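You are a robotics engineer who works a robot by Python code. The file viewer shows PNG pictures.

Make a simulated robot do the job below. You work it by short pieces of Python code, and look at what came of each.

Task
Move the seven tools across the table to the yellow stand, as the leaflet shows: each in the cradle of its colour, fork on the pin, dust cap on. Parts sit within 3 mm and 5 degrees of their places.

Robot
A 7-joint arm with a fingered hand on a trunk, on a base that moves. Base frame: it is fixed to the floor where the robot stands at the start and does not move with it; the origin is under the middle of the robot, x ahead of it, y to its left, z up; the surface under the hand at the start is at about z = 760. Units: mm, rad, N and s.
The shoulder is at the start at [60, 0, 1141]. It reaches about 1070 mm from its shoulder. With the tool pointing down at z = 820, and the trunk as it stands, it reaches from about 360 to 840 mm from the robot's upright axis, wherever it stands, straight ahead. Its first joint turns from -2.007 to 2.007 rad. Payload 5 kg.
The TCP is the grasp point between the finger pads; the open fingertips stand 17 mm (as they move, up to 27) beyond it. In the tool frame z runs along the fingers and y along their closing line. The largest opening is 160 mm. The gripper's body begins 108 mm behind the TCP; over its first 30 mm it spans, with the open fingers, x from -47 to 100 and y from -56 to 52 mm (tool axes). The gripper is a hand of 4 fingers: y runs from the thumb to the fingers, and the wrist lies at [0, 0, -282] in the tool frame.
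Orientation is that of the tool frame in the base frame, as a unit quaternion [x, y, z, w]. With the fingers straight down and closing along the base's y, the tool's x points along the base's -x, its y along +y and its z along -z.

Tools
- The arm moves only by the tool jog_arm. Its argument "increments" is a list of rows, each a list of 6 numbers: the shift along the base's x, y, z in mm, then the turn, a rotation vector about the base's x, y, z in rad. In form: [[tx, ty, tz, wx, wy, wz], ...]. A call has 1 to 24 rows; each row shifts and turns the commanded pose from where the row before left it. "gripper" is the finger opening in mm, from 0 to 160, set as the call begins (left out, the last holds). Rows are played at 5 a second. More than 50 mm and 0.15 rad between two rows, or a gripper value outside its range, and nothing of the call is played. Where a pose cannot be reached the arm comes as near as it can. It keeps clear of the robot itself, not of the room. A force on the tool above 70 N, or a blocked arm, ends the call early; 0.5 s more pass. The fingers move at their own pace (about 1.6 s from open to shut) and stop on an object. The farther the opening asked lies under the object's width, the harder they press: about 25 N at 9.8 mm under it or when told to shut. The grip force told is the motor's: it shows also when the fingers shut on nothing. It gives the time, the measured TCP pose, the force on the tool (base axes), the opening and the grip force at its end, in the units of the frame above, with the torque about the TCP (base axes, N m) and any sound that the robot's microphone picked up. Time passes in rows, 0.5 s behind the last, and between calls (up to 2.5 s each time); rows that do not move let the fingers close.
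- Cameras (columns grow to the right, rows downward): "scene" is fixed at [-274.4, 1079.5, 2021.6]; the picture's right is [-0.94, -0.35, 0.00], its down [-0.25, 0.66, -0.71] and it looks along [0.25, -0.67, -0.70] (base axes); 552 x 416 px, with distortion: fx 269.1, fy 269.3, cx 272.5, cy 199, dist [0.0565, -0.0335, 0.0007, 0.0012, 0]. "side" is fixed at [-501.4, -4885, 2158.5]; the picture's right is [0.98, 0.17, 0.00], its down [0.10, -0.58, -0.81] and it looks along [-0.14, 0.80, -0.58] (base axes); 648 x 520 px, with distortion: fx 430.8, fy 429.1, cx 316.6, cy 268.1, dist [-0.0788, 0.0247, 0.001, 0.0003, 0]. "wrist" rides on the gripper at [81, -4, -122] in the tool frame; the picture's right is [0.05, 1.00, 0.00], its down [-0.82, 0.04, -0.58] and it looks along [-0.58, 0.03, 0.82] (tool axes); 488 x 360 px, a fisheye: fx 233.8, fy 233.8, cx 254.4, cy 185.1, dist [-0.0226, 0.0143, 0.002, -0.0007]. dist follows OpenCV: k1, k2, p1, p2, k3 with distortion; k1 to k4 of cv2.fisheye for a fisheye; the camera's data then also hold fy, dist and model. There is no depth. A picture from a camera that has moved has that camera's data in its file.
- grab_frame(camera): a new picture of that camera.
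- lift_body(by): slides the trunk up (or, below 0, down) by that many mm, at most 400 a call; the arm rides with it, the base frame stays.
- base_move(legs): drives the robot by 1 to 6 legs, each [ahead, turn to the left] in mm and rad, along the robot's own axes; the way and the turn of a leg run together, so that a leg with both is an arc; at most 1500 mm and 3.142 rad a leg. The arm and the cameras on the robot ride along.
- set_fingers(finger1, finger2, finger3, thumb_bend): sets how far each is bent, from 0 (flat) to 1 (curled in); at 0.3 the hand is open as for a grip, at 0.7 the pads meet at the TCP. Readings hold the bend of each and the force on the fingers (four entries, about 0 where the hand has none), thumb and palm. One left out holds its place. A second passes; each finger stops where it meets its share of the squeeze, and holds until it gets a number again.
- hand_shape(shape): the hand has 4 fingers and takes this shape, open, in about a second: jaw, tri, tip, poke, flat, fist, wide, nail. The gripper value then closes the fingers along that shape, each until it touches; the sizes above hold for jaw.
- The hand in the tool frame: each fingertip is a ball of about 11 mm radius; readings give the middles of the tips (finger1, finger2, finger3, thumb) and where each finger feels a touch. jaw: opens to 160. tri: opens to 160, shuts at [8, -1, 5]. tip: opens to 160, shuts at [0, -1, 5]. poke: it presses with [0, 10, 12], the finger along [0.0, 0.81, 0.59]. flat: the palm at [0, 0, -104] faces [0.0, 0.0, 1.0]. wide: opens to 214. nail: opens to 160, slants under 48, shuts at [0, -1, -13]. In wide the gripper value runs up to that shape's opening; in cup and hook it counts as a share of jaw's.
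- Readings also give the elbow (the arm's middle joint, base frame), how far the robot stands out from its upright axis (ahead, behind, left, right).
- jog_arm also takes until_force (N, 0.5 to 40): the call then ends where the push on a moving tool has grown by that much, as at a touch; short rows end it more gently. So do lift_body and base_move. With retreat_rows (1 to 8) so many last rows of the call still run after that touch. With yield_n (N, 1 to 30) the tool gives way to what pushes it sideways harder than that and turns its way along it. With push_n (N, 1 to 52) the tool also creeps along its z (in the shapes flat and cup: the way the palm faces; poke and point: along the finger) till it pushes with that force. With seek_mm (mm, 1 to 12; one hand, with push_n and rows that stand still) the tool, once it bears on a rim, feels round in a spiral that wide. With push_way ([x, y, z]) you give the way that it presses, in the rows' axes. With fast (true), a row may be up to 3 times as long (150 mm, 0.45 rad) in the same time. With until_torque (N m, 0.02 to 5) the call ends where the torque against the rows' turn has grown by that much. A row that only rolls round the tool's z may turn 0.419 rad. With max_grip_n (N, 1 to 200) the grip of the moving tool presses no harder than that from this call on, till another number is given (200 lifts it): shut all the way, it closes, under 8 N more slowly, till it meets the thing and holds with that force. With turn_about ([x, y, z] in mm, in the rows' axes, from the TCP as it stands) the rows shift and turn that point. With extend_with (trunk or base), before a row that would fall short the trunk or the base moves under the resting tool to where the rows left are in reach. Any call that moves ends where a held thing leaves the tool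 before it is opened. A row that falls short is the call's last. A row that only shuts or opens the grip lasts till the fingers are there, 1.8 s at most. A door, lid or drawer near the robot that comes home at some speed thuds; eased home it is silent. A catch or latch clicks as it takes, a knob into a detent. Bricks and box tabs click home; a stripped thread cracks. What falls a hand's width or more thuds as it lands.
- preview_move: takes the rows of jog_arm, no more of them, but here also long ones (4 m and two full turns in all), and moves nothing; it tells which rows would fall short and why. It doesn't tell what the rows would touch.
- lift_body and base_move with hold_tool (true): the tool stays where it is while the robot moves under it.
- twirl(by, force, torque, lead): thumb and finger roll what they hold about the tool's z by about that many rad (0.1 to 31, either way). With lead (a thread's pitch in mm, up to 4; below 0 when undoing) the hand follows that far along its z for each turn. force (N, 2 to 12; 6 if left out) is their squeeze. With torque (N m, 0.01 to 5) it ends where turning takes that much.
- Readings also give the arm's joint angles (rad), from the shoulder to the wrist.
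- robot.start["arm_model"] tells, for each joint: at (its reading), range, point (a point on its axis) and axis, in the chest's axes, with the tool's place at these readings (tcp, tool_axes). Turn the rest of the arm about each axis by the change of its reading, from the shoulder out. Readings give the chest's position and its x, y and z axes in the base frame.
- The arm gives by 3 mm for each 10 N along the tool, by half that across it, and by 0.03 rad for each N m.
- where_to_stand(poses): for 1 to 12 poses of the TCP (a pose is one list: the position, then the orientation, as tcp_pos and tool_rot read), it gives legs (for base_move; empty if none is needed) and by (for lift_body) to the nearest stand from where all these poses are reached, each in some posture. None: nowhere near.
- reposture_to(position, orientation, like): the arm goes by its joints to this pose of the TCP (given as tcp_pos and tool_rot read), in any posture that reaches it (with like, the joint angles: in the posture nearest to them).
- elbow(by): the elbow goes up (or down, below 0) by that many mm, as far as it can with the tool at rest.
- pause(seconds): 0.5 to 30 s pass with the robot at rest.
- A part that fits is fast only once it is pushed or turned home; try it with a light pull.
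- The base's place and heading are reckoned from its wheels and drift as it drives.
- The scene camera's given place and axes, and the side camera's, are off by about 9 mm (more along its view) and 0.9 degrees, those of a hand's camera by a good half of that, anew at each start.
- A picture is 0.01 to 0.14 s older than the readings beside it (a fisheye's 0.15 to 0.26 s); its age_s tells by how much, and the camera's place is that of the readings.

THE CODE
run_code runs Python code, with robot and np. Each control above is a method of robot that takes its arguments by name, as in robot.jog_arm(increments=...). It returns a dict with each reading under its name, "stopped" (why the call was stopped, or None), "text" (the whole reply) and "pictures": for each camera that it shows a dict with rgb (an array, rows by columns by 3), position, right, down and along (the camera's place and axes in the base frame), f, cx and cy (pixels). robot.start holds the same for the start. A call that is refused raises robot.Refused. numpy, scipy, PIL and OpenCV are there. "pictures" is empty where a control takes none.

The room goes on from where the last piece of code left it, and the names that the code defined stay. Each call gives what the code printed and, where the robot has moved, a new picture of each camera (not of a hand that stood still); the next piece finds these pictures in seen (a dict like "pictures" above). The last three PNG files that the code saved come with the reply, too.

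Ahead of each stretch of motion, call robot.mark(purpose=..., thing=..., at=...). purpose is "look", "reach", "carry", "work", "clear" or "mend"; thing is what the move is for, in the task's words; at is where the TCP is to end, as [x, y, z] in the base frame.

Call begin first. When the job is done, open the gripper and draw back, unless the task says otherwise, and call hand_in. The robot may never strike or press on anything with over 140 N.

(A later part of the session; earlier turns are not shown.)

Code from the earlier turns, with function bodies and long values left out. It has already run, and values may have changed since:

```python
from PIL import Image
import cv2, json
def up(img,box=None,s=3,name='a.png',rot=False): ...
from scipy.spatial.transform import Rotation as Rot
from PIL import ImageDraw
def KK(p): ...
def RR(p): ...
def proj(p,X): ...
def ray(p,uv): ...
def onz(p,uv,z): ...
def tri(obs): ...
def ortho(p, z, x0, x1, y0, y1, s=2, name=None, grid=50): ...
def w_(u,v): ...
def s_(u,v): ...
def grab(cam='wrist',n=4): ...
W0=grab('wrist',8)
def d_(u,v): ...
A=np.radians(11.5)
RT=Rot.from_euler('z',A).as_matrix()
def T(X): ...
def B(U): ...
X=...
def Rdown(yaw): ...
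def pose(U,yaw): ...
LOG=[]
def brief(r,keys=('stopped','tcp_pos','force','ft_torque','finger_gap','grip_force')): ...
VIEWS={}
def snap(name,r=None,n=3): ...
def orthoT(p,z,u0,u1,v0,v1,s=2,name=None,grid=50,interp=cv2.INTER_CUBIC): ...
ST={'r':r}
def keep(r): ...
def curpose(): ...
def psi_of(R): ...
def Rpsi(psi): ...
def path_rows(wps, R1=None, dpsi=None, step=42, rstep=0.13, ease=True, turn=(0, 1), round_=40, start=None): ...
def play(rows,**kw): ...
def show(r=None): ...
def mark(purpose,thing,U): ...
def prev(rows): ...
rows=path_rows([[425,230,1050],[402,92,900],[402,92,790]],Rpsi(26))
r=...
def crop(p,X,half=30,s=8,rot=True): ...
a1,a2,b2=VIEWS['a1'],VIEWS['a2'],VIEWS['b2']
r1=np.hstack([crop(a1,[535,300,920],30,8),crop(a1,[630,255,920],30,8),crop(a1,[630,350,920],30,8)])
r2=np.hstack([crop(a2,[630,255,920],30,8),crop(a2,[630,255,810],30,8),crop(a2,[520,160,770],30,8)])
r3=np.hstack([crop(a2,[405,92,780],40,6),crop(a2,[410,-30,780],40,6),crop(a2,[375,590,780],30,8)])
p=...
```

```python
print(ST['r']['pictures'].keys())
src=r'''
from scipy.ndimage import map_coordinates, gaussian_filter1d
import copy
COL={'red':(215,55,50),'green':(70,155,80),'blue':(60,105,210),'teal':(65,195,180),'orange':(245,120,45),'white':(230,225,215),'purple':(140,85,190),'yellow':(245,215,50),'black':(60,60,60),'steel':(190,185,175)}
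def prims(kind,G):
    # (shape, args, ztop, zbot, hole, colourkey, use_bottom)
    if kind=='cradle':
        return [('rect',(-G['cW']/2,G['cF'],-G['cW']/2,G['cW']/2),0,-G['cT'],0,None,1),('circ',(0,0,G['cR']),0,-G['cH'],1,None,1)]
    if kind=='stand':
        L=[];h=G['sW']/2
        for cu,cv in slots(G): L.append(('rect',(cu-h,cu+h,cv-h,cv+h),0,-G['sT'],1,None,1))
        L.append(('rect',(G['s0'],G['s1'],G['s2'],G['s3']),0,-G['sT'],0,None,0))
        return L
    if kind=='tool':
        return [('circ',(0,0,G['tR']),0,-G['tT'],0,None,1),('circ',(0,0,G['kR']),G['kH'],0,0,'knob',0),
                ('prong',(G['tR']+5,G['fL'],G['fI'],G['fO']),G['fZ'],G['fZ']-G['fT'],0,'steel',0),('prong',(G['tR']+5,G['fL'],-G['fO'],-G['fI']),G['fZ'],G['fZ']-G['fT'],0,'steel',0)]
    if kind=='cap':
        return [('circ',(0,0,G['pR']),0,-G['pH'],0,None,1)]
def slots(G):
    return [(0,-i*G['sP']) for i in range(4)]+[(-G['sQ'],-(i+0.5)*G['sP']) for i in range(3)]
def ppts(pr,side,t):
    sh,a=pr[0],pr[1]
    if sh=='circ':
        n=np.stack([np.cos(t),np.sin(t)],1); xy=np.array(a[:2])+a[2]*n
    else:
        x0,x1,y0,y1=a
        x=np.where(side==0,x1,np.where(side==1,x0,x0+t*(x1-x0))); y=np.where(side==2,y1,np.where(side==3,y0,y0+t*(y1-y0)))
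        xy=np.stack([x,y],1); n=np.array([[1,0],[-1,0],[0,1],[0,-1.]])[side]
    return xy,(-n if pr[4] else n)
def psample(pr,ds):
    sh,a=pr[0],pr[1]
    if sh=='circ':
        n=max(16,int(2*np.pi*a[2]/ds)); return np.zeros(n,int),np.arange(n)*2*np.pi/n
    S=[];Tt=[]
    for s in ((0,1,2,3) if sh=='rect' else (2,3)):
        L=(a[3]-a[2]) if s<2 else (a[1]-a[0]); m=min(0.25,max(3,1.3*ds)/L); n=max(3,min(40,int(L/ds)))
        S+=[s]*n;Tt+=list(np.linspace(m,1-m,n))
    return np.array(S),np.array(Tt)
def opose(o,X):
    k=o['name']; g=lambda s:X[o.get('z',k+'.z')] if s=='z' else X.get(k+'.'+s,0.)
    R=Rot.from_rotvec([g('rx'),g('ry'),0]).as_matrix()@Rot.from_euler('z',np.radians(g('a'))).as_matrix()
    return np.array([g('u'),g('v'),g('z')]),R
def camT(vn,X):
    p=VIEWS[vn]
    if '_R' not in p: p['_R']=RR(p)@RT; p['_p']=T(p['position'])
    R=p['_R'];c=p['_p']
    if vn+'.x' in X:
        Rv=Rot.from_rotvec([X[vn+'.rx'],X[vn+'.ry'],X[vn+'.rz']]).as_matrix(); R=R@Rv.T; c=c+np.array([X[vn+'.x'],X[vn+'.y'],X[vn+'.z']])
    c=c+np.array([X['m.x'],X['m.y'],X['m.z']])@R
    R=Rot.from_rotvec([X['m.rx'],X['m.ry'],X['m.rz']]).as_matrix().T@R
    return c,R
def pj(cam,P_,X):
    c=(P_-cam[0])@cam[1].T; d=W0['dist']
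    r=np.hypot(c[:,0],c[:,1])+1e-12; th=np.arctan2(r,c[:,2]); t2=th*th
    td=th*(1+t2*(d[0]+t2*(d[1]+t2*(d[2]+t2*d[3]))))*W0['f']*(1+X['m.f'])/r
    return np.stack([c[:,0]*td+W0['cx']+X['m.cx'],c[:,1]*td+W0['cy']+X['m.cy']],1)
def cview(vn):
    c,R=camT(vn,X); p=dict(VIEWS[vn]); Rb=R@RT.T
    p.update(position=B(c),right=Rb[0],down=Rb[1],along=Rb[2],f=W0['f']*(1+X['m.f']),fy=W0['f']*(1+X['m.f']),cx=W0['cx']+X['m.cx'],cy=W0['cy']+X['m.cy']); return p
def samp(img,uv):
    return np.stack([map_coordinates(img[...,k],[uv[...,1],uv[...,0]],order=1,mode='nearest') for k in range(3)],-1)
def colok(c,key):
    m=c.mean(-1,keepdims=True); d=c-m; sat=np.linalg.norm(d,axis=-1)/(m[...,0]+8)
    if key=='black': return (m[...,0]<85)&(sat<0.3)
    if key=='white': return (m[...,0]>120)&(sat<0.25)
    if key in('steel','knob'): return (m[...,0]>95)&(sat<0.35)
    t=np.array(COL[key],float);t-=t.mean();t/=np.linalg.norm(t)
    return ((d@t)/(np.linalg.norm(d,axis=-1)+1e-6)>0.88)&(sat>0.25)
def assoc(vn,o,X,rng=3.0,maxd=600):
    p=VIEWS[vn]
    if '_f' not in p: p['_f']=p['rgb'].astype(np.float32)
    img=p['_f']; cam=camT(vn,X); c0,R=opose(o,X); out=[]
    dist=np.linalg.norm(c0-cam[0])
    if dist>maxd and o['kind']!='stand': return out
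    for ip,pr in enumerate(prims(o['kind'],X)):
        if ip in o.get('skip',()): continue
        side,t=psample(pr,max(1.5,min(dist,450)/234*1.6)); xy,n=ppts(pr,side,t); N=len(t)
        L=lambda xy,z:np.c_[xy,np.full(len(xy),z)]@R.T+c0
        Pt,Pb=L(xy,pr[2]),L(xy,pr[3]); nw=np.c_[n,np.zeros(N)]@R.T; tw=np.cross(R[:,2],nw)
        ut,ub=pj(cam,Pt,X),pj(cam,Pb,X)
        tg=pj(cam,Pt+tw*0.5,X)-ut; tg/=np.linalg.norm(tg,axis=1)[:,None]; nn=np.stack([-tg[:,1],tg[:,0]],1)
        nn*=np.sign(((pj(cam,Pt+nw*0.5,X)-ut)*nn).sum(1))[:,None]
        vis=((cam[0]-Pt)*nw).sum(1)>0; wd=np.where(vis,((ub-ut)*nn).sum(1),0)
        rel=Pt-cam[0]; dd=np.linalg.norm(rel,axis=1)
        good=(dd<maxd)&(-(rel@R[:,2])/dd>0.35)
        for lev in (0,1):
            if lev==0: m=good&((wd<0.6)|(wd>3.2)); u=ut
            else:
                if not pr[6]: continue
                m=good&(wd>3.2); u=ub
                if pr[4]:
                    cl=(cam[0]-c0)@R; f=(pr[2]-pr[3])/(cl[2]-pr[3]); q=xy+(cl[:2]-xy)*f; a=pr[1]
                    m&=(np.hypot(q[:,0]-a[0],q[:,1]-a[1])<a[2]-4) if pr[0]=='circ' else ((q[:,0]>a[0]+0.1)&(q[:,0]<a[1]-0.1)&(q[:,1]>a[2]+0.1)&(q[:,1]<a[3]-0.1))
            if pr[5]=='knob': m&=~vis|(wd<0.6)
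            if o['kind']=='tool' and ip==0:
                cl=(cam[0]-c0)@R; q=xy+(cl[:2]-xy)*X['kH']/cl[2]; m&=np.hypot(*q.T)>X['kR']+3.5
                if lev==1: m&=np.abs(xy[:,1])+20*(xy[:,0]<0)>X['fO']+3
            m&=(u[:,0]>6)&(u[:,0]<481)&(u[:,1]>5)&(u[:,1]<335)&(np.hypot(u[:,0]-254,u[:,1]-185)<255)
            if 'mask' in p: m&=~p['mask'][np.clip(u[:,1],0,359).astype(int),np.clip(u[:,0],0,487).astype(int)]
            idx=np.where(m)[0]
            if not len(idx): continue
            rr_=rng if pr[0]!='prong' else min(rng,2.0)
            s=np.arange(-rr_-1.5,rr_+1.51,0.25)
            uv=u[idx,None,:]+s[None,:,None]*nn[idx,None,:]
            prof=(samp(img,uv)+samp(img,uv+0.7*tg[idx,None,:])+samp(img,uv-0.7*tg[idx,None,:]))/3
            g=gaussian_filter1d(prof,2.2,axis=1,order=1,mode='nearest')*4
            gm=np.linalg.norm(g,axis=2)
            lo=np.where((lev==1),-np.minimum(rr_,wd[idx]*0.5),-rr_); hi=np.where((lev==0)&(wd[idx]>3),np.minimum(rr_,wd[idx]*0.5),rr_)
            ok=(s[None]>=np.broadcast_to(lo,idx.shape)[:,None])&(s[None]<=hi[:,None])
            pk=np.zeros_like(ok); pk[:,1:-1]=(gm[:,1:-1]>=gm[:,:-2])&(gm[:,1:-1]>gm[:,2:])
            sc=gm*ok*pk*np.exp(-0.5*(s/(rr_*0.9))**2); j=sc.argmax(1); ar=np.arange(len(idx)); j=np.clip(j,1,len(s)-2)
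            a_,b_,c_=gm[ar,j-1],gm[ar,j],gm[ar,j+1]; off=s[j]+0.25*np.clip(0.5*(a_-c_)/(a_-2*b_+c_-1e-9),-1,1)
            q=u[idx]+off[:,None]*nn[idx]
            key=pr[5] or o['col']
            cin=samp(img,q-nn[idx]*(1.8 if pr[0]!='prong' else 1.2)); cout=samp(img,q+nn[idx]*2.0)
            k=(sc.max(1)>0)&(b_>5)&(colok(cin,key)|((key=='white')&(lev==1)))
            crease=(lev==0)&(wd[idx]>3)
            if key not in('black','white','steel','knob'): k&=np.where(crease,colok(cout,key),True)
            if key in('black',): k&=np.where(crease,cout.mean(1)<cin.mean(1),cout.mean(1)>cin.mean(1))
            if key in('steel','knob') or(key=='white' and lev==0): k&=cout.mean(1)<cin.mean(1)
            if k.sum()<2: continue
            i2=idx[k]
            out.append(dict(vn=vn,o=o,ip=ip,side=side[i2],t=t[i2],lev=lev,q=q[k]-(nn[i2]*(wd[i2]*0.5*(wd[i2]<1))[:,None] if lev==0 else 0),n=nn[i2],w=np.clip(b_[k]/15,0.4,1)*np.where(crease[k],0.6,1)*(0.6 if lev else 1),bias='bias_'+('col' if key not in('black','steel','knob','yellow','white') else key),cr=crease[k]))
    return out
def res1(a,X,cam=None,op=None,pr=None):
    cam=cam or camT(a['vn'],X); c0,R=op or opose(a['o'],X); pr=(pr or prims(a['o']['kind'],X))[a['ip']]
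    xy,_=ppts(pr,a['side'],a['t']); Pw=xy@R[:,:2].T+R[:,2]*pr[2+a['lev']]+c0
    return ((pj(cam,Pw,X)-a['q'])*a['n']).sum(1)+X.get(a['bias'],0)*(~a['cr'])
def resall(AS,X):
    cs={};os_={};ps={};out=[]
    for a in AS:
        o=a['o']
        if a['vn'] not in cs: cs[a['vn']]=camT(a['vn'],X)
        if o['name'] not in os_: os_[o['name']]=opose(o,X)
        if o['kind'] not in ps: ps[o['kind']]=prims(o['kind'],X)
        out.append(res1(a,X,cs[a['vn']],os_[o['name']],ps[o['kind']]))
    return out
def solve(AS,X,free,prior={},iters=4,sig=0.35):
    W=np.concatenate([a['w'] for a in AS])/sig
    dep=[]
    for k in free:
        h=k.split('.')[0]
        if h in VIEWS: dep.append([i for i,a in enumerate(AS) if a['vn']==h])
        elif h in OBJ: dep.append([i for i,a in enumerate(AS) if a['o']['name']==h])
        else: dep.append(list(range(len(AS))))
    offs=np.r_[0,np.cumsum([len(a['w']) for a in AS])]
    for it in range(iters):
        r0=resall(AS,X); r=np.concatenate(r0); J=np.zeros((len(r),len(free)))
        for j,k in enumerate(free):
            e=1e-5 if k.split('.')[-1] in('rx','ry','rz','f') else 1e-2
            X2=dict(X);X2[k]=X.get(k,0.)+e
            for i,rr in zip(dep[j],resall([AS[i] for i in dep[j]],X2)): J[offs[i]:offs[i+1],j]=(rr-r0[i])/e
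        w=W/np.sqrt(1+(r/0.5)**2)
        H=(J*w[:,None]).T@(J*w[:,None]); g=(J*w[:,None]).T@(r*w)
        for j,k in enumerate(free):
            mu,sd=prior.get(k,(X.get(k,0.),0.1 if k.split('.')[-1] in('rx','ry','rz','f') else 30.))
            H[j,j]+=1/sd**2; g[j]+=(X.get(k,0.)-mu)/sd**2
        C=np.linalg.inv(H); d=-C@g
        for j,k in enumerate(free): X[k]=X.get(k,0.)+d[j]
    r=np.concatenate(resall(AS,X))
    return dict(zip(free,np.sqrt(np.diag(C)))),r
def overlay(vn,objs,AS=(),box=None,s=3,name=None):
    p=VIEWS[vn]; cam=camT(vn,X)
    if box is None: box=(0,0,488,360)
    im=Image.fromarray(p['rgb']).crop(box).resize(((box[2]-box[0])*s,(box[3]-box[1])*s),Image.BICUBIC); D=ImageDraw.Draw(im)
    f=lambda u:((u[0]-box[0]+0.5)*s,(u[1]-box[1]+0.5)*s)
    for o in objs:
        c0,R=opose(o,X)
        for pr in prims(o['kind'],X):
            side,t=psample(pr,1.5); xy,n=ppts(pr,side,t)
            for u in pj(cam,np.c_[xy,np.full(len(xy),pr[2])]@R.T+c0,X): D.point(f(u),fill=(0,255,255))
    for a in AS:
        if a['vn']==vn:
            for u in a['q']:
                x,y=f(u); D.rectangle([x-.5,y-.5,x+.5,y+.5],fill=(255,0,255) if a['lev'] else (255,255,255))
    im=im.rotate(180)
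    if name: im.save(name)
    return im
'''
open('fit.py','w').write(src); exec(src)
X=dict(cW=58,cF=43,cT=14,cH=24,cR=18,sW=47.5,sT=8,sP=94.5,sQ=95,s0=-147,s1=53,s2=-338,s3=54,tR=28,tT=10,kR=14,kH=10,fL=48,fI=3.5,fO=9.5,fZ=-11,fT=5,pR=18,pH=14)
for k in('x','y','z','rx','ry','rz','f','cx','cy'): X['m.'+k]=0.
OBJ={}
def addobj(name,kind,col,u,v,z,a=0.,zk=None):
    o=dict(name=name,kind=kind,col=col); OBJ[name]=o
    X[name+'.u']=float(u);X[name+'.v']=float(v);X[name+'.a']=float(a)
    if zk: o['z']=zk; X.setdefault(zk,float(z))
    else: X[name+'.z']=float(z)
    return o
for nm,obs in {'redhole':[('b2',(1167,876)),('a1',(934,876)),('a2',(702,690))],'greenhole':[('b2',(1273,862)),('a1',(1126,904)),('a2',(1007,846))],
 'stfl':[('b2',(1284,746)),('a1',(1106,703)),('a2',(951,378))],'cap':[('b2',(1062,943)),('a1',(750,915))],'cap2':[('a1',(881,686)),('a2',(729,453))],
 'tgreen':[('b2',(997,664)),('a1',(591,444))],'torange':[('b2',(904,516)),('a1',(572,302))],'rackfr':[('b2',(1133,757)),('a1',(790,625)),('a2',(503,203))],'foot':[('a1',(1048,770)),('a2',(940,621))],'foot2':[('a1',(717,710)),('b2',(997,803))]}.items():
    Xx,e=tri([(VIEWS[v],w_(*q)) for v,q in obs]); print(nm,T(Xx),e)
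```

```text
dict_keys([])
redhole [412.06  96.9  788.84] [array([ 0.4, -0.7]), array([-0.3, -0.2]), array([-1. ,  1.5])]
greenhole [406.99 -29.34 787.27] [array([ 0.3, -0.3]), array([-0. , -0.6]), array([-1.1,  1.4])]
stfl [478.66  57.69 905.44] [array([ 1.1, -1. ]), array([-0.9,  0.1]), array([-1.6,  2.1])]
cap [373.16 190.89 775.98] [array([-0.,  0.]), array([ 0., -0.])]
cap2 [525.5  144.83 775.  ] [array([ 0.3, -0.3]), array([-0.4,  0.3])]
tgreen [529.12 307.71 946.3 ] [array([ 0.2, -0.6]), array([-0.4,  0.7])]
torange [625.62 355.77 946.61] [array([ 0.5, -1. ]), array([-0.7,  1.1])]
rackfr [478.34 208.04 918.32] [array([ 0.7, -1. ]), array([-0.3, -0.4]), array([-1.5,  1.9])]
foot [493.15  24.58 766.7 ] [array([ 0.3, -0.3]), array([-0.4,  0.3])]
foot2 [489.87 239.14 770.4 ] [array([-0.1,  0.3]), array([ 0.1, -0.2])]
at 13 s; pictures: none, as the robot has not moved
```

```python
def initp(vn,q,z): return T(onz(VIEWS[vn],w_(*q),z))
def ang(vn,q0,q1,z0,z1): 
    d=initp(vn,q1,z1)-initp(vn,q0,z0); return np.degrees(np.arctan2(d[1],d[0]))
zc=788;zt=936;zp=775
for c,vn,h,pn in [('red','a1',(934,876),(957,934)),('green','a1',(1126,904),(1093,877)),('white','b2',(748,907),(783,943)),('purple','b2',(508,937),(475,894)),('blue','b2',(418,770),(457,764))]:
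    u=initp(vn,h,zc); addobj('c_'+c,'cradle',c,u[0],u[1],zc,ang(vn,h,pn,zc,zc+14),'zc')
for c,vn,h,f in [('red','b2',(835,662),(879,730)),('green','b2',(997,664),(943,724)),('purple','b2',(659,655),(603,711)),('white','b2',(598,503),(589,580)),('teal','b2',(753,511),(738,588)),('orange','b2',(904,516),(947,579)),('blue','a1',(741,325),(754,408))]:
    u=initp(vn,h,946); addobj('t_'+c,'tool',c,u[0],u[1],zt,ang(vn,h,f,946,924),'zt')
for i,(vn,h) in enumerate([('a1',(543,826)),('a1',(750,915)),('a1',(881,686)),('a2',(876,311)),('a2',(1288,932)),('a2',(1131,1040))]):
    u=initp(vn,h,zp); addobj('p%d'%i,'cap','black',u[0],u[1],zp,0,'zp')
addobj('stand','stand','yellow',625,5,905,0.3)
X.update(s0=-146,s1=52,s2=-335,s3=53,sP=93.5,sQ=93.5)
for k in OBJ: print(k,X[k+'.u'],X[k+'.v'],X[k+'.a'])
overlay('a1',OBJ.values(),name='o1.png');overlay('a2',OBJ.values(),name='o2.png');overlay('b2',OBJ.values(),name='o3.png')
```

```text
c_red 412.5238534984829 97.3306630184647 -155.92343352897646
c_green 408.06150723542027 -28.734754489094172 69.95015140298136
c_white 409.25246480560077 430.73989280886366 -136.88121491660448
c_purple 368.29129139987464 592.3731131828239 42.18604687005241
c_blue 480.7083269168433 682.8961152188672 -79.29761691068421
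t_red 528.8470133738069 400.656705320734 -136.8747176727525
t_green 530.393060433596 306.96869058205164 135.00615780053704
t_purple 526.7666576931716 494.2199958570311 132.3935112711444
t_white 623.8731071301002 542.1606362927897 177.81944869971946
t_teal 624.9486667269381 448.0420575749789 171.49883245775285
t_orange 628.5385880170869 354.42269734731866 -134.16028912011
t_blue 624.3466256352059 263.22122496692583 -156.68264683817063
p0 390.638446083858 315.436064133972 0.0
p1 373.299519842256 190.83858701800304 0.0
p2 526.2028450692483 144.43297669261491 0.0
p3 669.4602723294314 119.98453154937526 0.0
p4 416.7285706482464 -185.3085020512109 0.0
p5 354.2558300592234 -115.34794937214387 0.0
stand 625.0 5.0 0.3
at 13 s; pictures: o1.png, o2.png, o3.png
```

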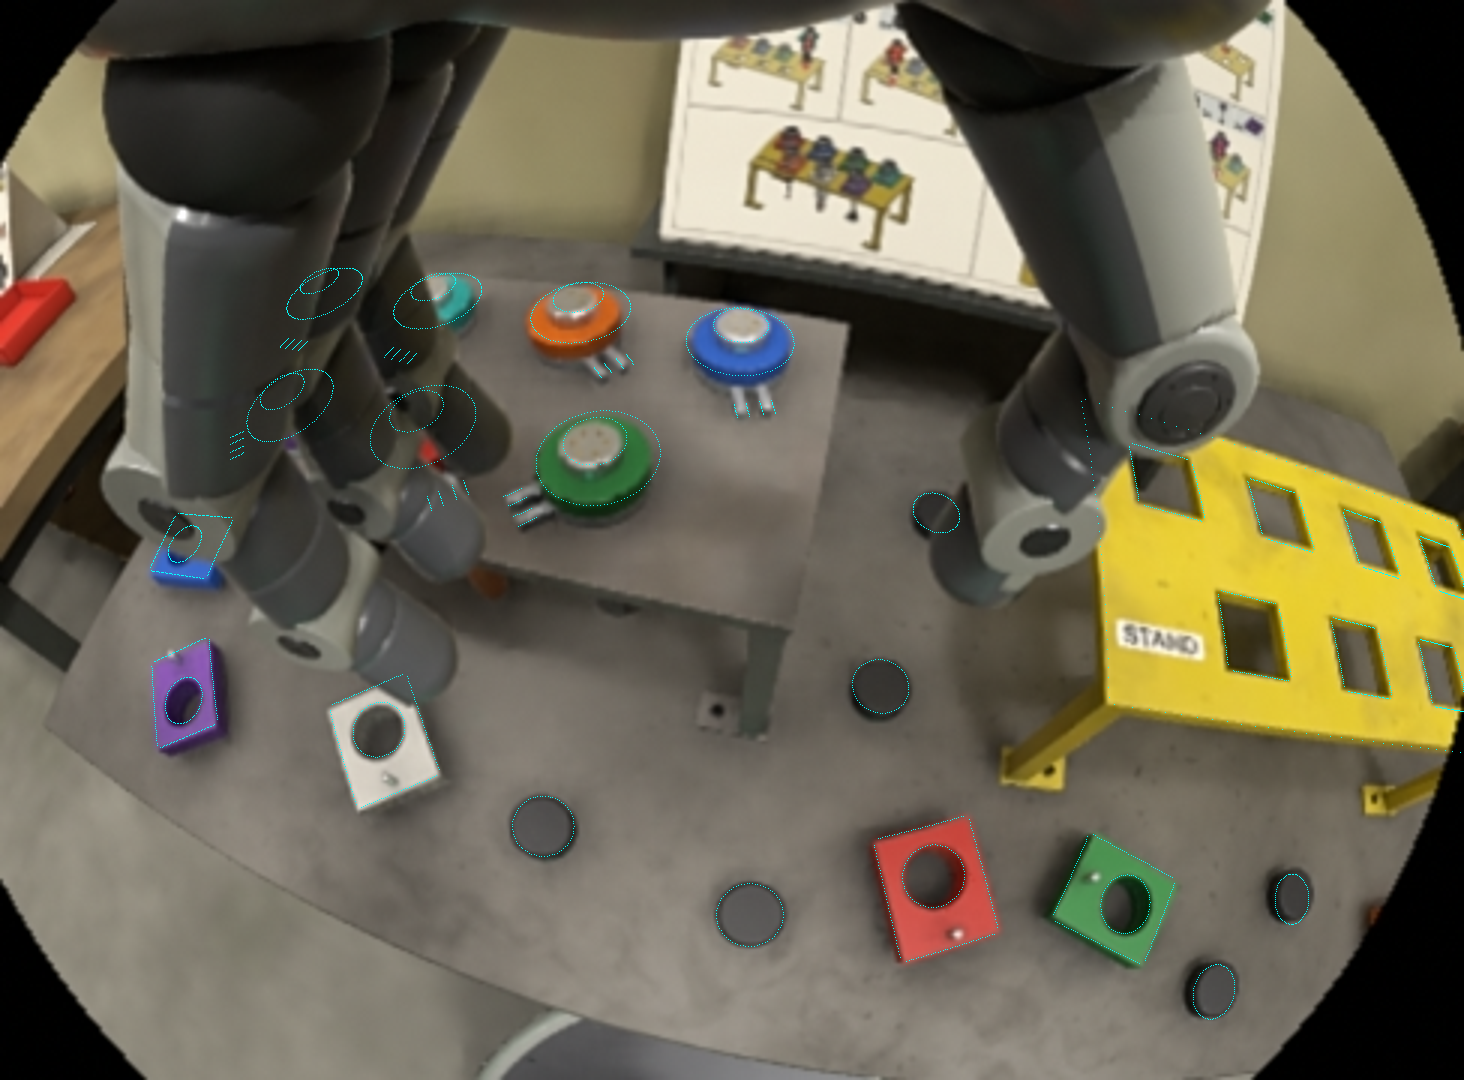

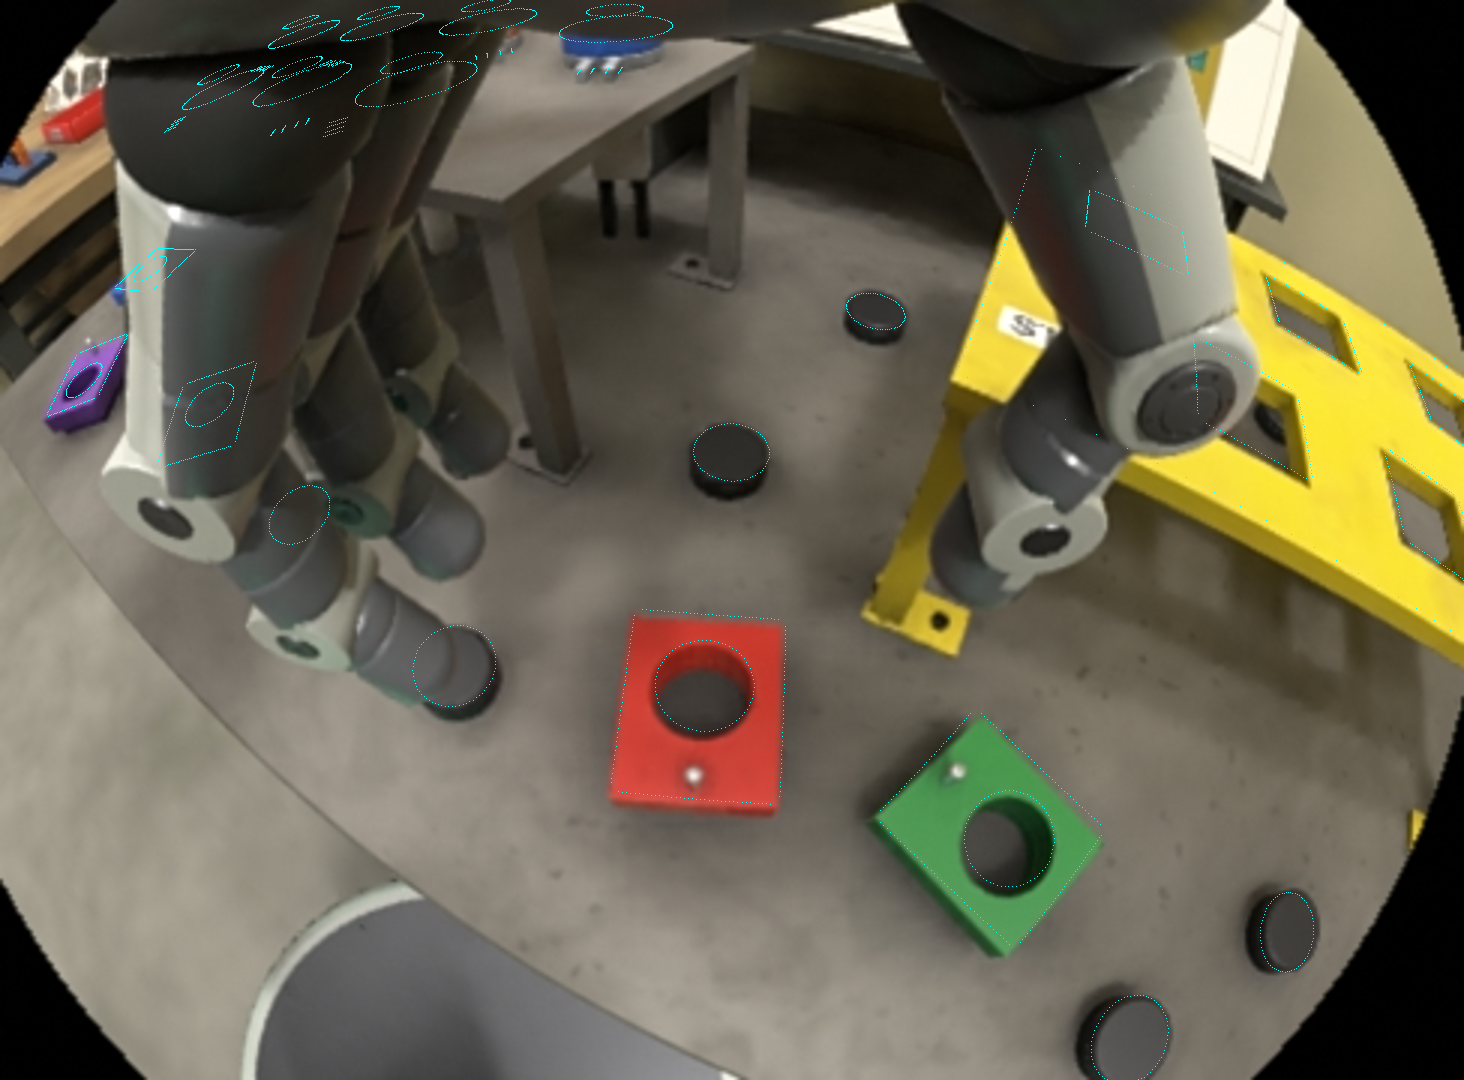

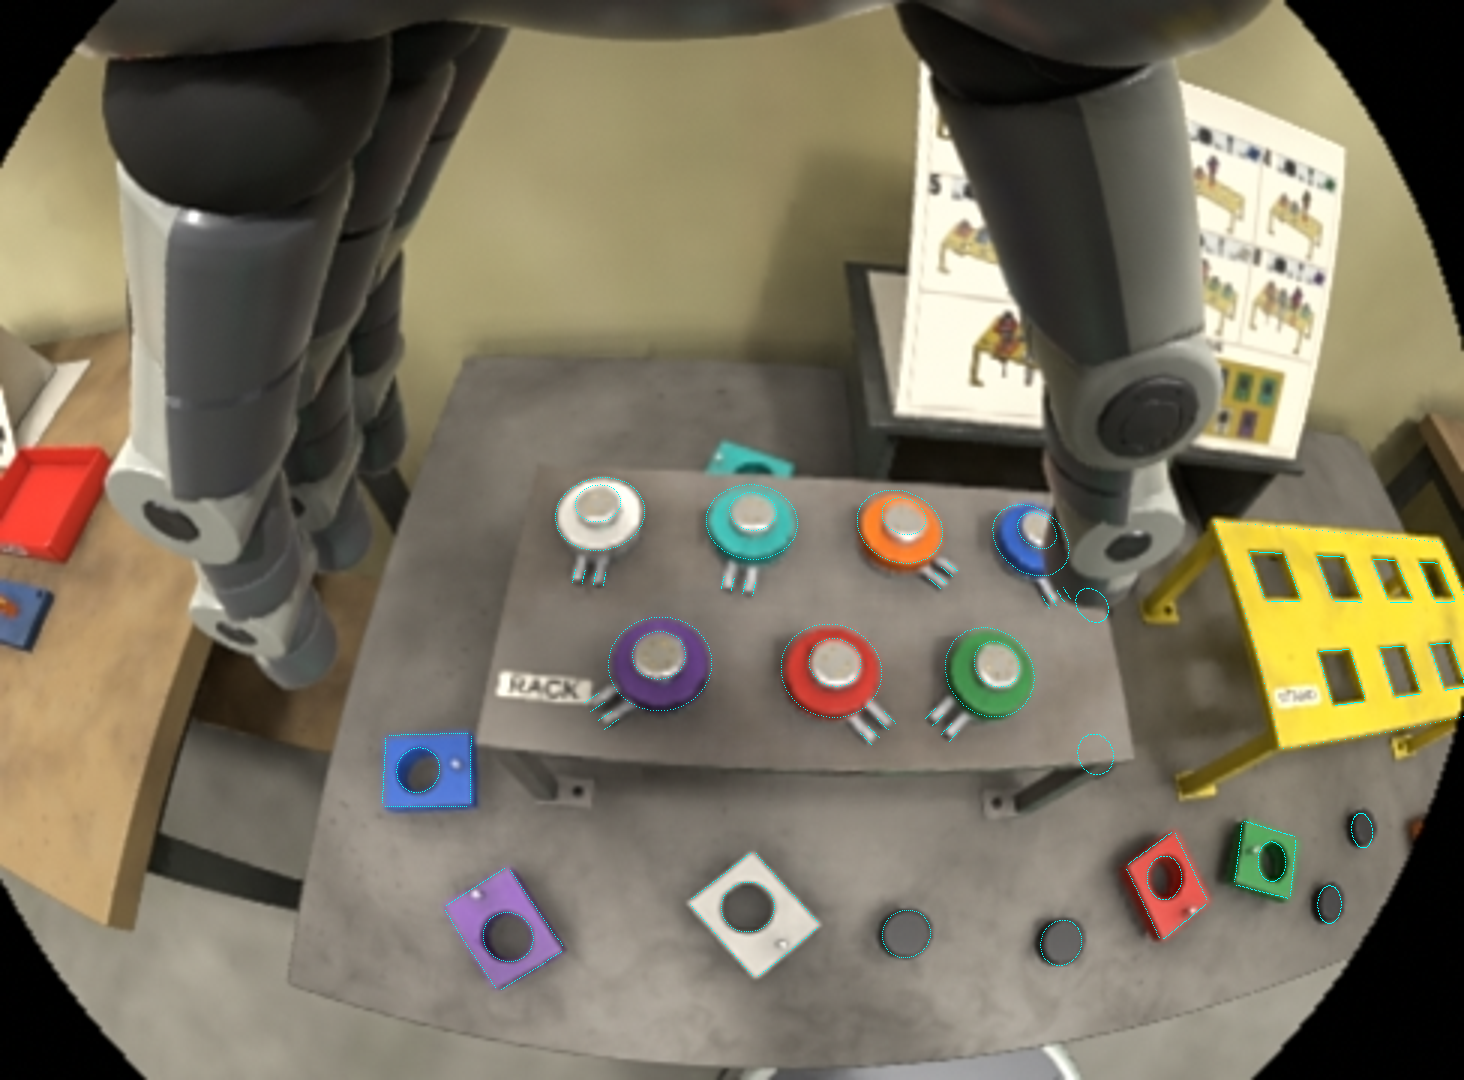

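```python
p=robot.start['pictures']['wrist']
Rt0=np.array(robot.start['arm_model']['tool_axes']).T
MR=RR(p)@Rt0; Mp=(p['position']-robot.start['tcp_pos'])@Rt0
print(Mp,np.array2string(MR,precision=4))
# nominal mount: exact look-at form
MR=np.array([[0.0505,0.9987,0],[-0.8154,0.0412,-0.5774],[-0.5767,0.0292,0.8164]]); u_,s__,vt_=np.linalg.svd(MR); MR=u_@vt_
Mp=np.array([80.5,-4.3,-122.5])
def toolpose(p):
    # tool pose in table frame from a picture's nominal camera data
    R=(RR(p)@RT).T@MR; return T(p['position'])-R@Mp,R
for k,p in VIEWS.items():
    c,R=toolpose(p); print(k,c,T(p['rd']['tcp_pos']),np.round(R[:2,2]*1000,1))
TC=dict(W0); TC.update(position=Mp,right=MR[0],down=MR[1],along=MR[2])
def onx(q,x):
    r_=ray(TC,w_(*q))[0]; return Mp+r_*(x-Mp[0])/r_[0]
for nm,q,x in [('pip',(165,513),42),('dip160',(237,632),42),('dip100',(297,645),42),('tmcp160',(1147,415),13),('tip160',(1128,545),12),('tmcp100',(1186,400),13),('tip100',(1044,538),12)]: print(nm,onx(q,x))
print(np.array(proj(TC,np.array(a2['rd']['fingertips']))))
```

```text
[  80.49   -4.16 -122.51] [[ 0.0504  0.9987  0.0009]
 [-0.8155  0.0417 -0.5773]
 [-0.5766  0.0284  0.8165]]
start [ 502.24  211.43 1163.2 ] [ 502.23  211.42 1163.2 ] [0.  0.1]
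b1 [ 282.96 -324.81 1163.  ] [ 282.35 -325.12 1162.5 ] [ 1.6 -1.2]
b2 [ 454.72  467.48 1162.19] [ 456.01  467.78 1162.2 ] [1.  0.4]
a1 [ 423.67  230.87 1047.81] [ 424.47  228.97 1049.1 ] [0.7 7.4]
a2 [397.89  92.12 903.08] [399.52  91.79 903.8 ] [-1.  -3.9]
pip [ 42.    66.22 -65.36]
dip160 [ 42.    76.78 -30.14]
dip100 [ 42.    64.38 -28.29]
tmcp160 [ 13.   -67.8  -59.69]
tip160 [ 12.   -83.99 -24.14]
tmcp100 [ 13.   -73.3  -63.81]
tip100 [ 12.   -63.94 -25.34]
[[352.71 136.84]
 [341.47 176.67]
 [331.35 208.95]
 [162.28 170.47]]
at 13 s; pictures: none, as the robot has not moved
```

```python
def handmask(tips,grow=0):
    m=np.zeros((360,488),np.uint8)
    for i,t in enumerate(tips):
        t=np.array(t,float)
        if i<3: ch=[t,[t[0],0.41*t[1]+39.5,-28 if t[1]>50 else -28+(t[2]-6)],[t[0],66 if t[1]>40 else 66-(40-t[1])*0.2,-65],[t[0],58,-115]]; rad=[12.5,15,17,21]
        else: ch=[t,[t[0],0.67*t[1]-22.4,-25+(t[2]-4)],[t[0],-71,-62],[t[0],-50,-115]]; rad=[12.5,15,18,22]
        ch=np.array(ch)
        for a in range(3):
            for s in np.linspace(0,1,14):
                c=ch[a]*(1-s)+ch[a+1]*s; rr=rad[a]*(1-s)+rad[a+1]*s+grow
                d=c-Mp; D=np.linalg.norm(d); d/=D; e1=np.cross(d,[0,1,0.1]);e1/=np.linalg.norm(e1);e2=np.cross(d,e1)
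                th=np.linspace(0,2*np.pi,24)[:,None]
                cv2.fillPoly(m,[np.round(proj(TC,c+rr*(np.cos(th)*e1+np.sin(th)*e2))).astype(np.int32)],1)
    return m>0
for k,p in VIEWS.items(): p['mask']=handmask(p['rd']['fingertips'],1)
def viewfree(vn,pri,sp=0.5,sr=0.0012):
    L=[]
    for s in('x','y','z','rx','ry','rz'):
        X.setdefault(vn+'.'+s,0.); pri[vn+'.'+s]=(0,sp if len(s)==1 else sr); L.append(vn+'.'+s)
    return L
PAIRS={'b2':[k for k in OBJ if k not in('p2','p3')],'a1':[k for k in OBJ if k not in('c_blue','t_red','t_white','t_purple')],'a2':['c_red','c_green','p2','p3','p4','p5','stand']}
PRI={'m.x':(0,3),'m.y':(0,3),'m.z':(0,4),'m.rx':(0,.006),'m.ry':(0,.006),'m.rz':(0,.006),'m.f':(0,.002),'m.cx':(0,.3),'m.cy':(0,.3)}
for b in('col','black','yellow','white','steel','knob'): X['bias_'+b]=0.;PRI['bias_'+b]=(0,0.15)
SHAPE=['cW','cF','cT','cH','cR','sW','sT','sP','sQ','s0','s1','s2','s3','tR','tT','kR','kH','fI','fO','fZ','pR','pH','zc','zt','zp']
for k in SHAPE: PRI[k]=(X[k],3.)
def ba(rngs=(4,3,2,1.5),verbose=True):
    free=[k for k in PRI if k.split('.')[0] not in VIEWS]
    for vn in PAIRS: free+=viewfree(vn,PRI)
    used=sorted({o for L in PAIRS.values() for o in L})
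    for k in used:
        o=OBJ[k]; free+=[k+'.u',k+'.v']+([k+'.a'] if o['kind']!='cap' else [])+([k+'.z'] if 'z' not in o else [])
        if o.get('tilt'): free+=[k+'.rx',k+'.ry']
    free=list(dict.fromkeys(free))
    for rg in rngs:
        AS=[a for vn,L in PAIRS.items() for k in L for a in assoc(vn,OBJ[k],X,rg)]
        sd,r=solve(AS,X,free,PRI,iters=2)
        if verbose: print(rg,len(r),'mad',np.median(np.abs(r))*1.48)
    return AS,sd
import time; t0=time.time()
X['tR']=26
AS,sd=ba()
print(time.time()-t0)
def rep(keys,sd): print('  '.join('%s=%.*f(%.*f)'%(k,4 if k.split('.')[-1] in('rx','ry','rz','f') else 2,X[k],4 if k.split('.')[-1] in('rx','ry','rz','f') else 2,sd.get(k,0)) for k in keys))
rep(list(sd),sd)
overlay('a1',OBJ.values(),AS,name='o1.png');overlay('a2',OBJ.values(),AS,name='o2.png');overlay('b2',OBJ.values(),AS,name='o3.png')
```

```text
4 2417 mad 0.14186094213327796
3 2633 mad 0.13447844849213414
2 2740 mad 0.130343168407523
1.5 2737 mad 0.13057728005948835
4.384294033050537
m.x=-0.65(2.43)  m.y=-1.10(1.91)  m.z=-1.34(2.25)  m.rx=0.0073(0.0018)  m.ry=0.0022(0.0023)  m.rz=0.0034(0.0027)  m.f=-0.0007(0.0012)  m.cx=-0.01(0.28)  m.cy=0.03(0.27)  bias_col=0.14(0.05)  bias_black=0.34(0.09)  bias_yellow=0.03(0.09)  bias_white=0.12(0.04)  bias_steel=0.03(0.15)  bias_knob=-0.07(0.13)  cW=57.61(0.20)  cF=42.54(0.16)  cT=14.76(0.38)  cH=23.81(0.33)  cR=18.83(0.08)  sW=48.05(0.28)  sT=9.30(0.25)  sP=93.67(0.35)  sQ=95.54(0.30)  s0=-147.79(0.50)  s1=51.91(0.39)  s2=-335.00(3.00)  s3=53.78(0.29)  tR=25.42(0.11)  tT=9.81(0.29)  kR=13.62(0.23)  kH=8.68(0.23)  fI=3.71(0.28)  fO=8.71(0.28)  fZ=-11.19(0.35)  pR=18.41(0.16)  pH=12.27(0.30)  zc=786.57(1.59)  zt=937.32(1.60)  zp=775.19(1.62)  b2.x=0.09(0.47)  b2.y=0.13(0.46)  b2.z=-0.49(0.42)  b2.rx=0.0000(0.0010)  b2.ry=0.0002(0.0010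)  b2.rz=0.0008(0.0010)  a1.x=-0.28(0.36)  a1.y=-0.13(0.38)  a1.z=0.54(0.33)  a1.rx=0.0003(0.0009)  a1.ry=-0.0004(0.0009)  a1.rz=-0.0006(0.0008)  a2.x=0.19(0.45)  a2.y=-0.00(0.45)  a2.z=-0.05(0.42)  a2.rx=-0.0003(0.0009)  a2.ry=0.0005(0.0009)  a2.rz=-0.0003(0.0009)  c_blue.u=474.84(2.89)  c_blue.v=683.90(2.60)  c_blue.a=-76.80(0.49)  c_green.u=401.91(2.32)  c_green.v=-31.09(2.39)  c_green.a=66.32(0.22)  c_purple.u=362.59(2.83)  c_purple.v=594.09(2.66)  c_purple.a=40.43(0.35)  c_red.u=407.09(2.28)  c_red.v=95.47(2.33)  c_red.a=-155.24(0.21)  c_white.u=403.00(2.50)  c_white.v=431.57(2.43)  c_white.a=-136.18(0.29)  p0.u=385.47(2.41)  p0.v=316.44(2.40)  p1.u=368.63(2.35)  p1.v=189.93(2.41)  p2.u=520.59(2.15)  p2.v=142.76(2.12)  p3.u=664.17(2.05)  p3.v=116.87(1.93)  p4.u=414.42(2.47)  p4.v=-189.65(2.60)  p5.u=350.11(2.48)  p5.v=-118.66(2.61)  stand.u=623.53(2.03)  stand.v=4.60(2.00)  stand.a=0.75(0.20)  stand.z=902.12(1.60)  t_blue.u=619.78(2.02)  t_blue.v=261.03(1.98)  t_blue.a=-157.96(0.39)  t_green.u=524.12(2.15)  t_green.v=307.06(2.14)  t_green.a=133.10(0.32)  t_orange.u=619.20(2.12)  t_orange.v=354.64(2.03)  t_orange.a=-129.58(0.47)  t_purple.u=522.20(2.39)  t_purple.v=494.28(2.25)  t_purple.a=131.63(0.48)  t_red.u=523.02(2.25)  t_red.v=400.64(2.18)  t_red.a=-137.38(0.46)  t_teal.u=618.10(2.27)  t_teal.v=448.33(2.09)  t_teal.a=170.92(0.35)  t_white.u=617.43(2.44)  t_white.v=542.38(2.19)  t_white.a=176.44(0.50)
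at 13 s; pictures: o1.png, o2.png, o3.png
```

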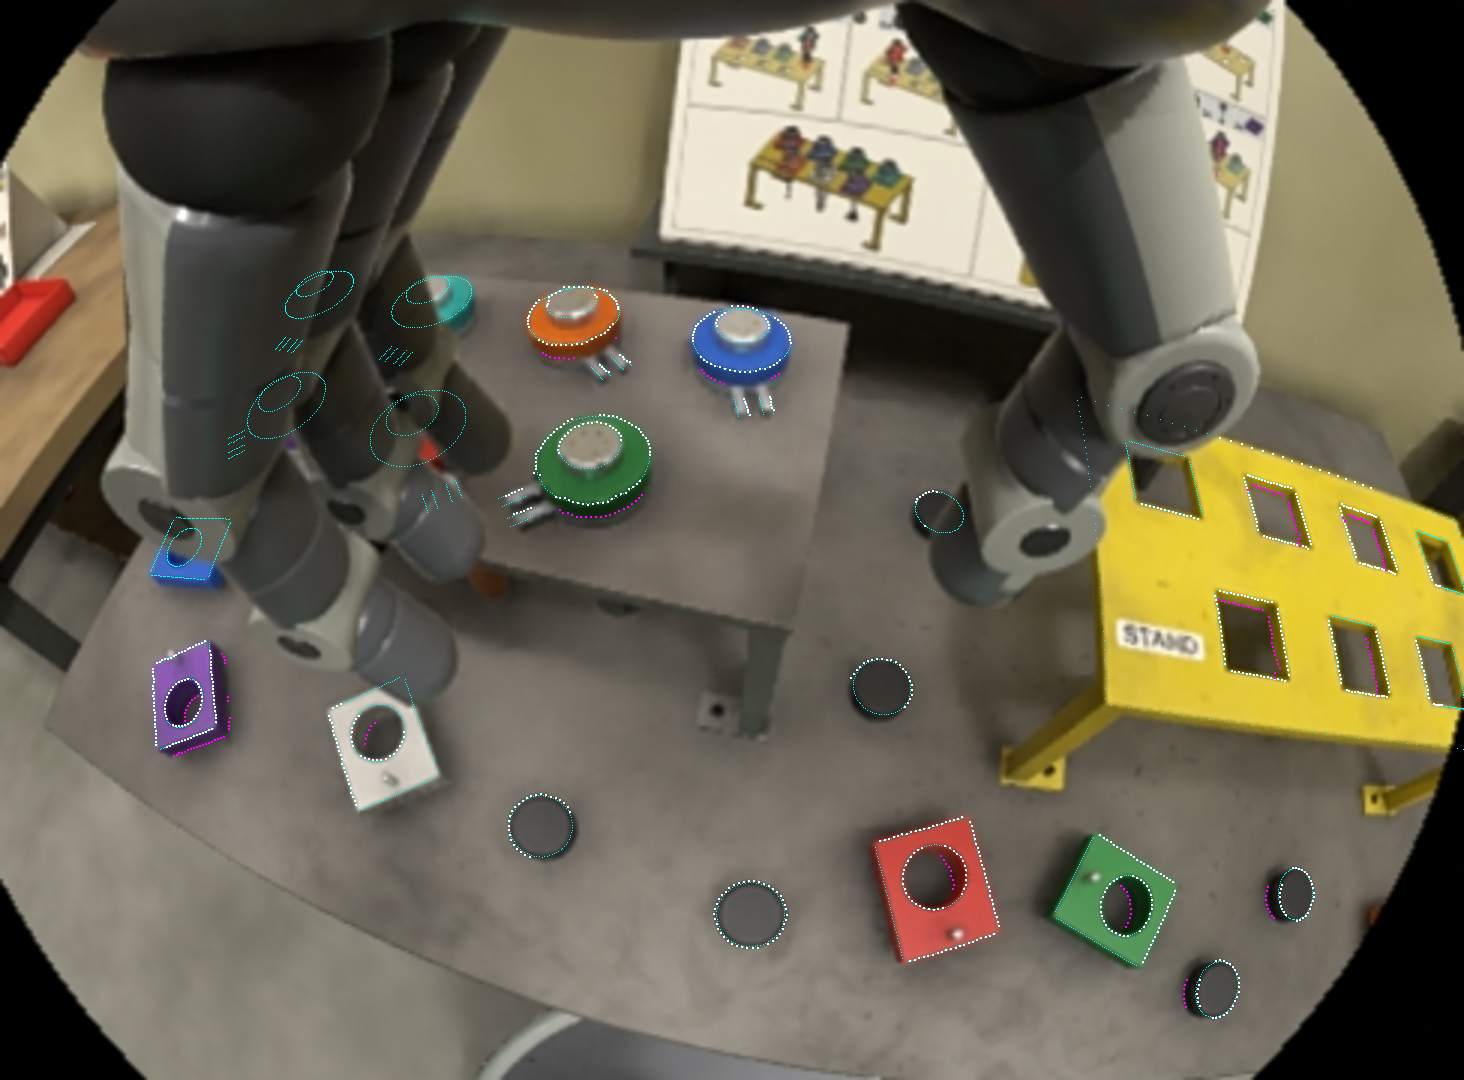

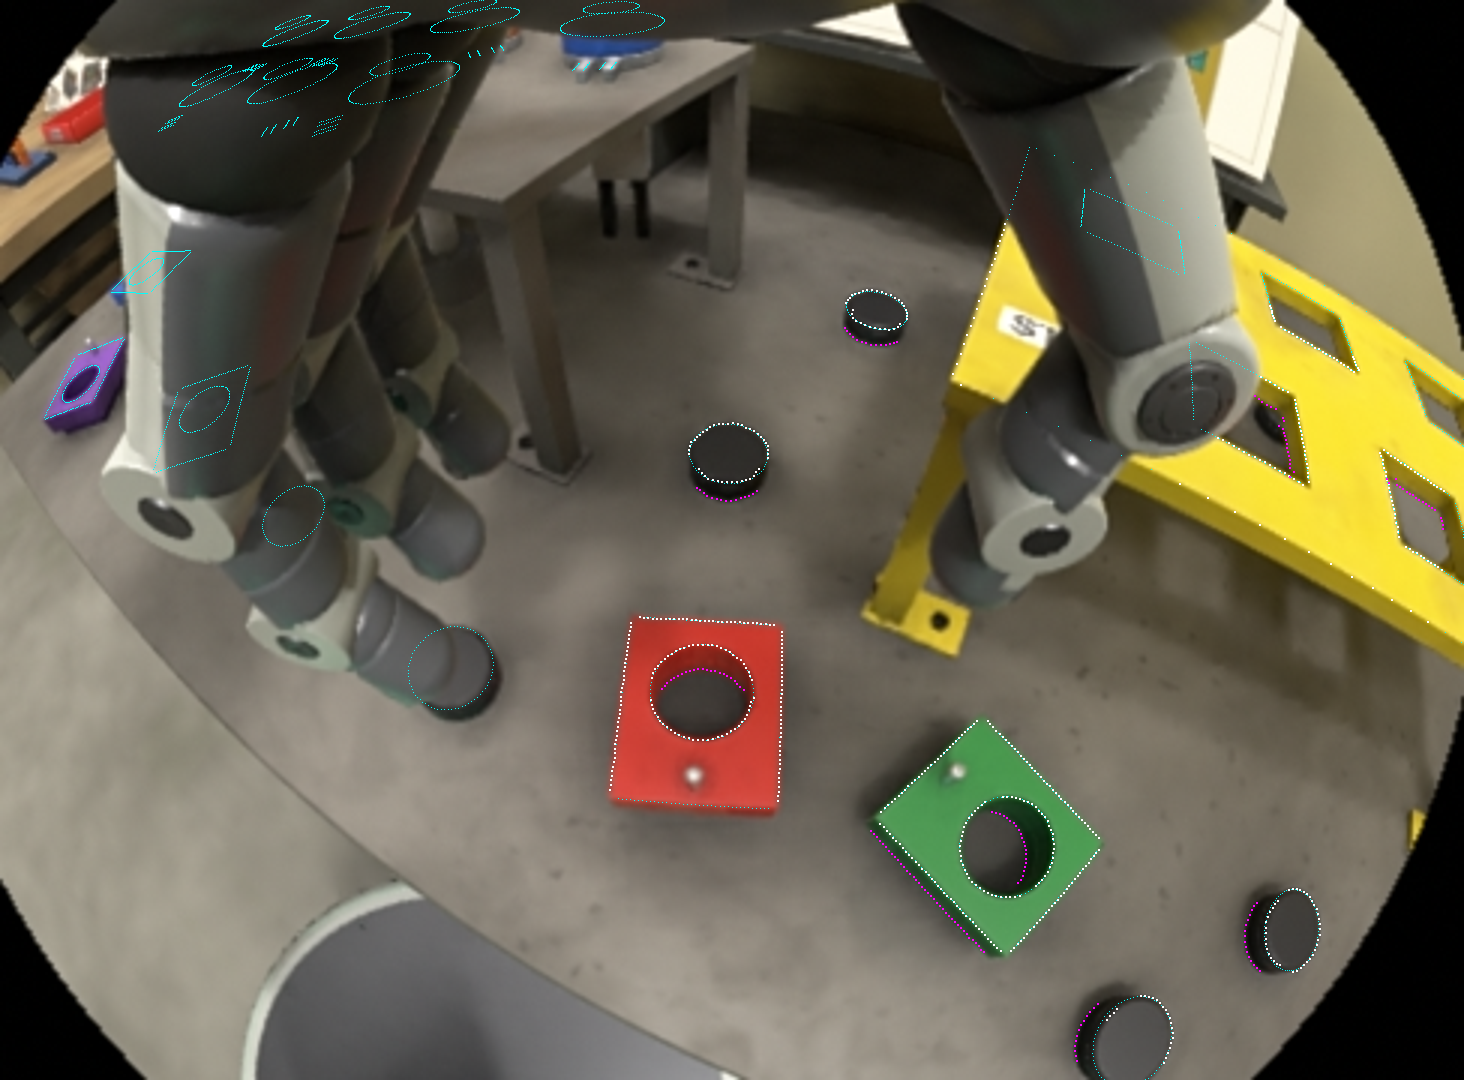

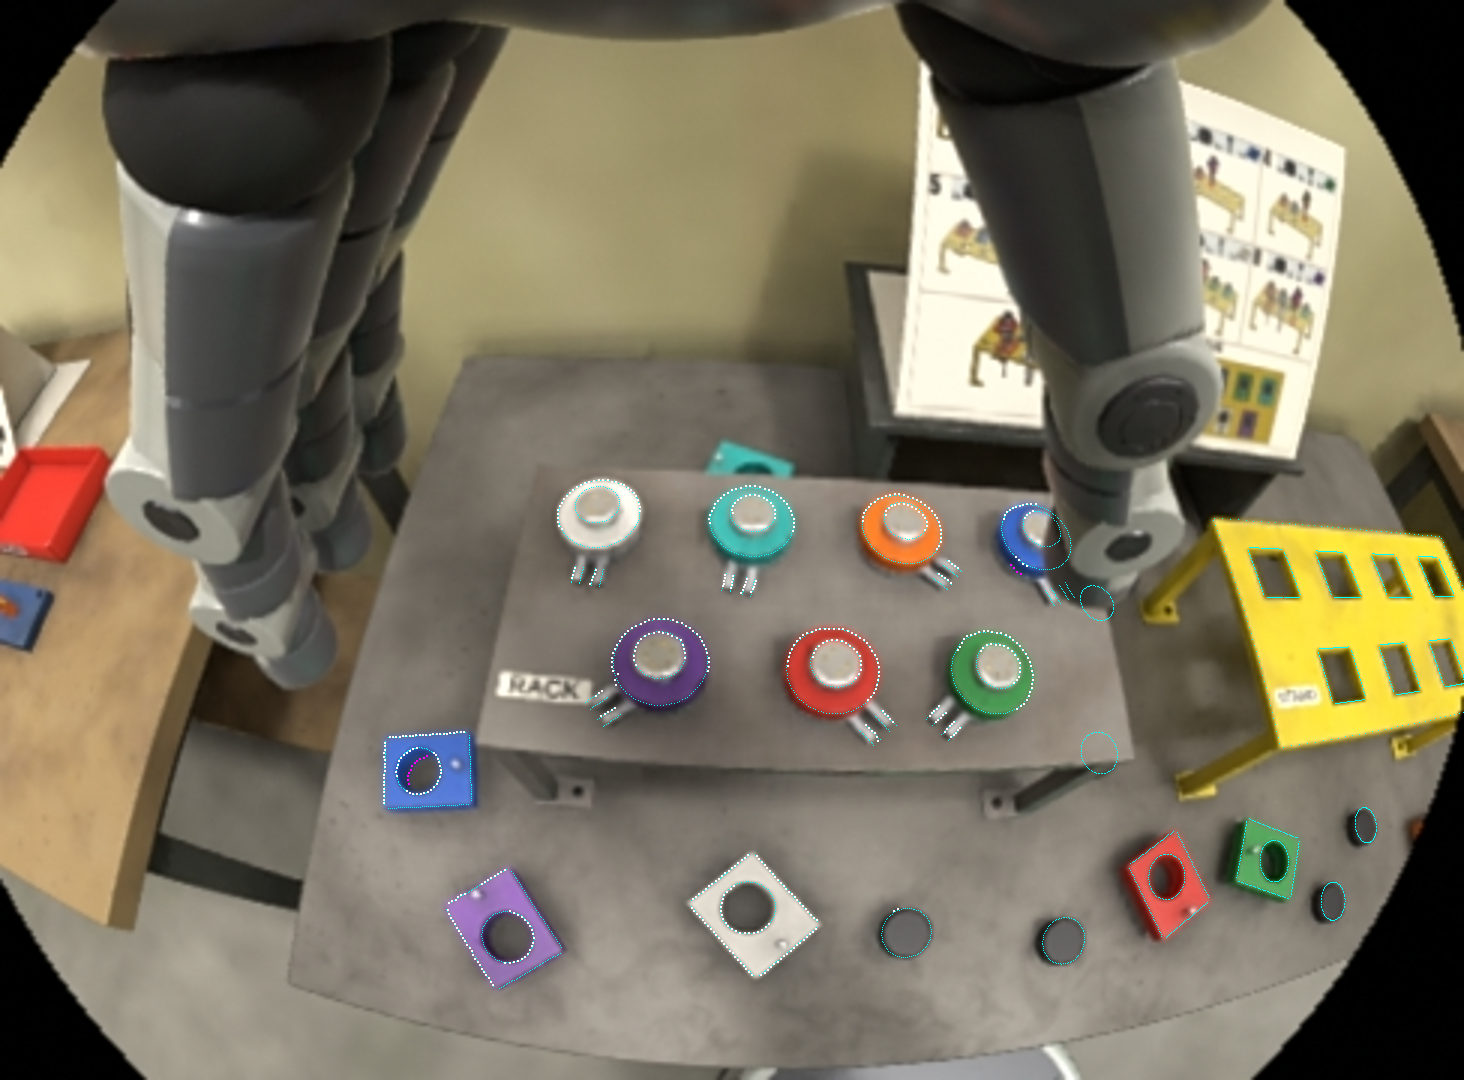

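```python
def toolcam(X):
    c=Mp+np.array([X['m.x'],X['m.y'],X['m.z']])@MR
    return c,Rot.from_rotvec([X['m.rx'],X['m.ry'],X['m.rz']]).as_matrix().T@MR
def ballrim(cam,c,rad,th):
    d=c-cam[0];D=np.linalg.norm(d);d=d/D;e1=np.cross(d,[0,1,0.]);e1/=np.linalg.norm(e1);e2=np.cross(d,e1)
    return c-d*rad*rad/D+rad*np.sqrt(1-rad*rad/D/D)*(np.cos(th)[:,None]*e1+np.sin(th)[:,None]*e2)
tiles=[]
for vn in('b1','a1','a2'):
    p=VIEWS[vn];cam=toolcam(X);row=[]
    for t in p['rd']['fingertips']:
        t=np.array(t); c=pj(cam,t[None],X)[0]; x0,y0=int(c[0]-26),int(c[1]-26);s=7
        im=Image.fromarray(p['rgb']).crop((x0,y0,x0+52,y0+52)).resize((52*s,52*s),Image.BICUBIC);D=ImageDraw.Draw(im)
        for u in pj(cam,ballrim(cam,t,11,np.linspace(0,6.28,50)),X): D.ellipse([(u[0]-x0+.5)*s-1,(u[1]-y0+.5)*s-1,(u[0]-x0+.5)*s+1,(u[1]-y0+.5)*s+1],fill=(0,255,255))
        row.append(np.array(im))
    tiles.append(np.hstack(row))
Image.fromarray(np.vstack(tiles)).save('z.png')
print(toolcam(X)[0])
```

```text
[  82.13   -5.03 -122.96]
at 13 s; pictures: z.png
```

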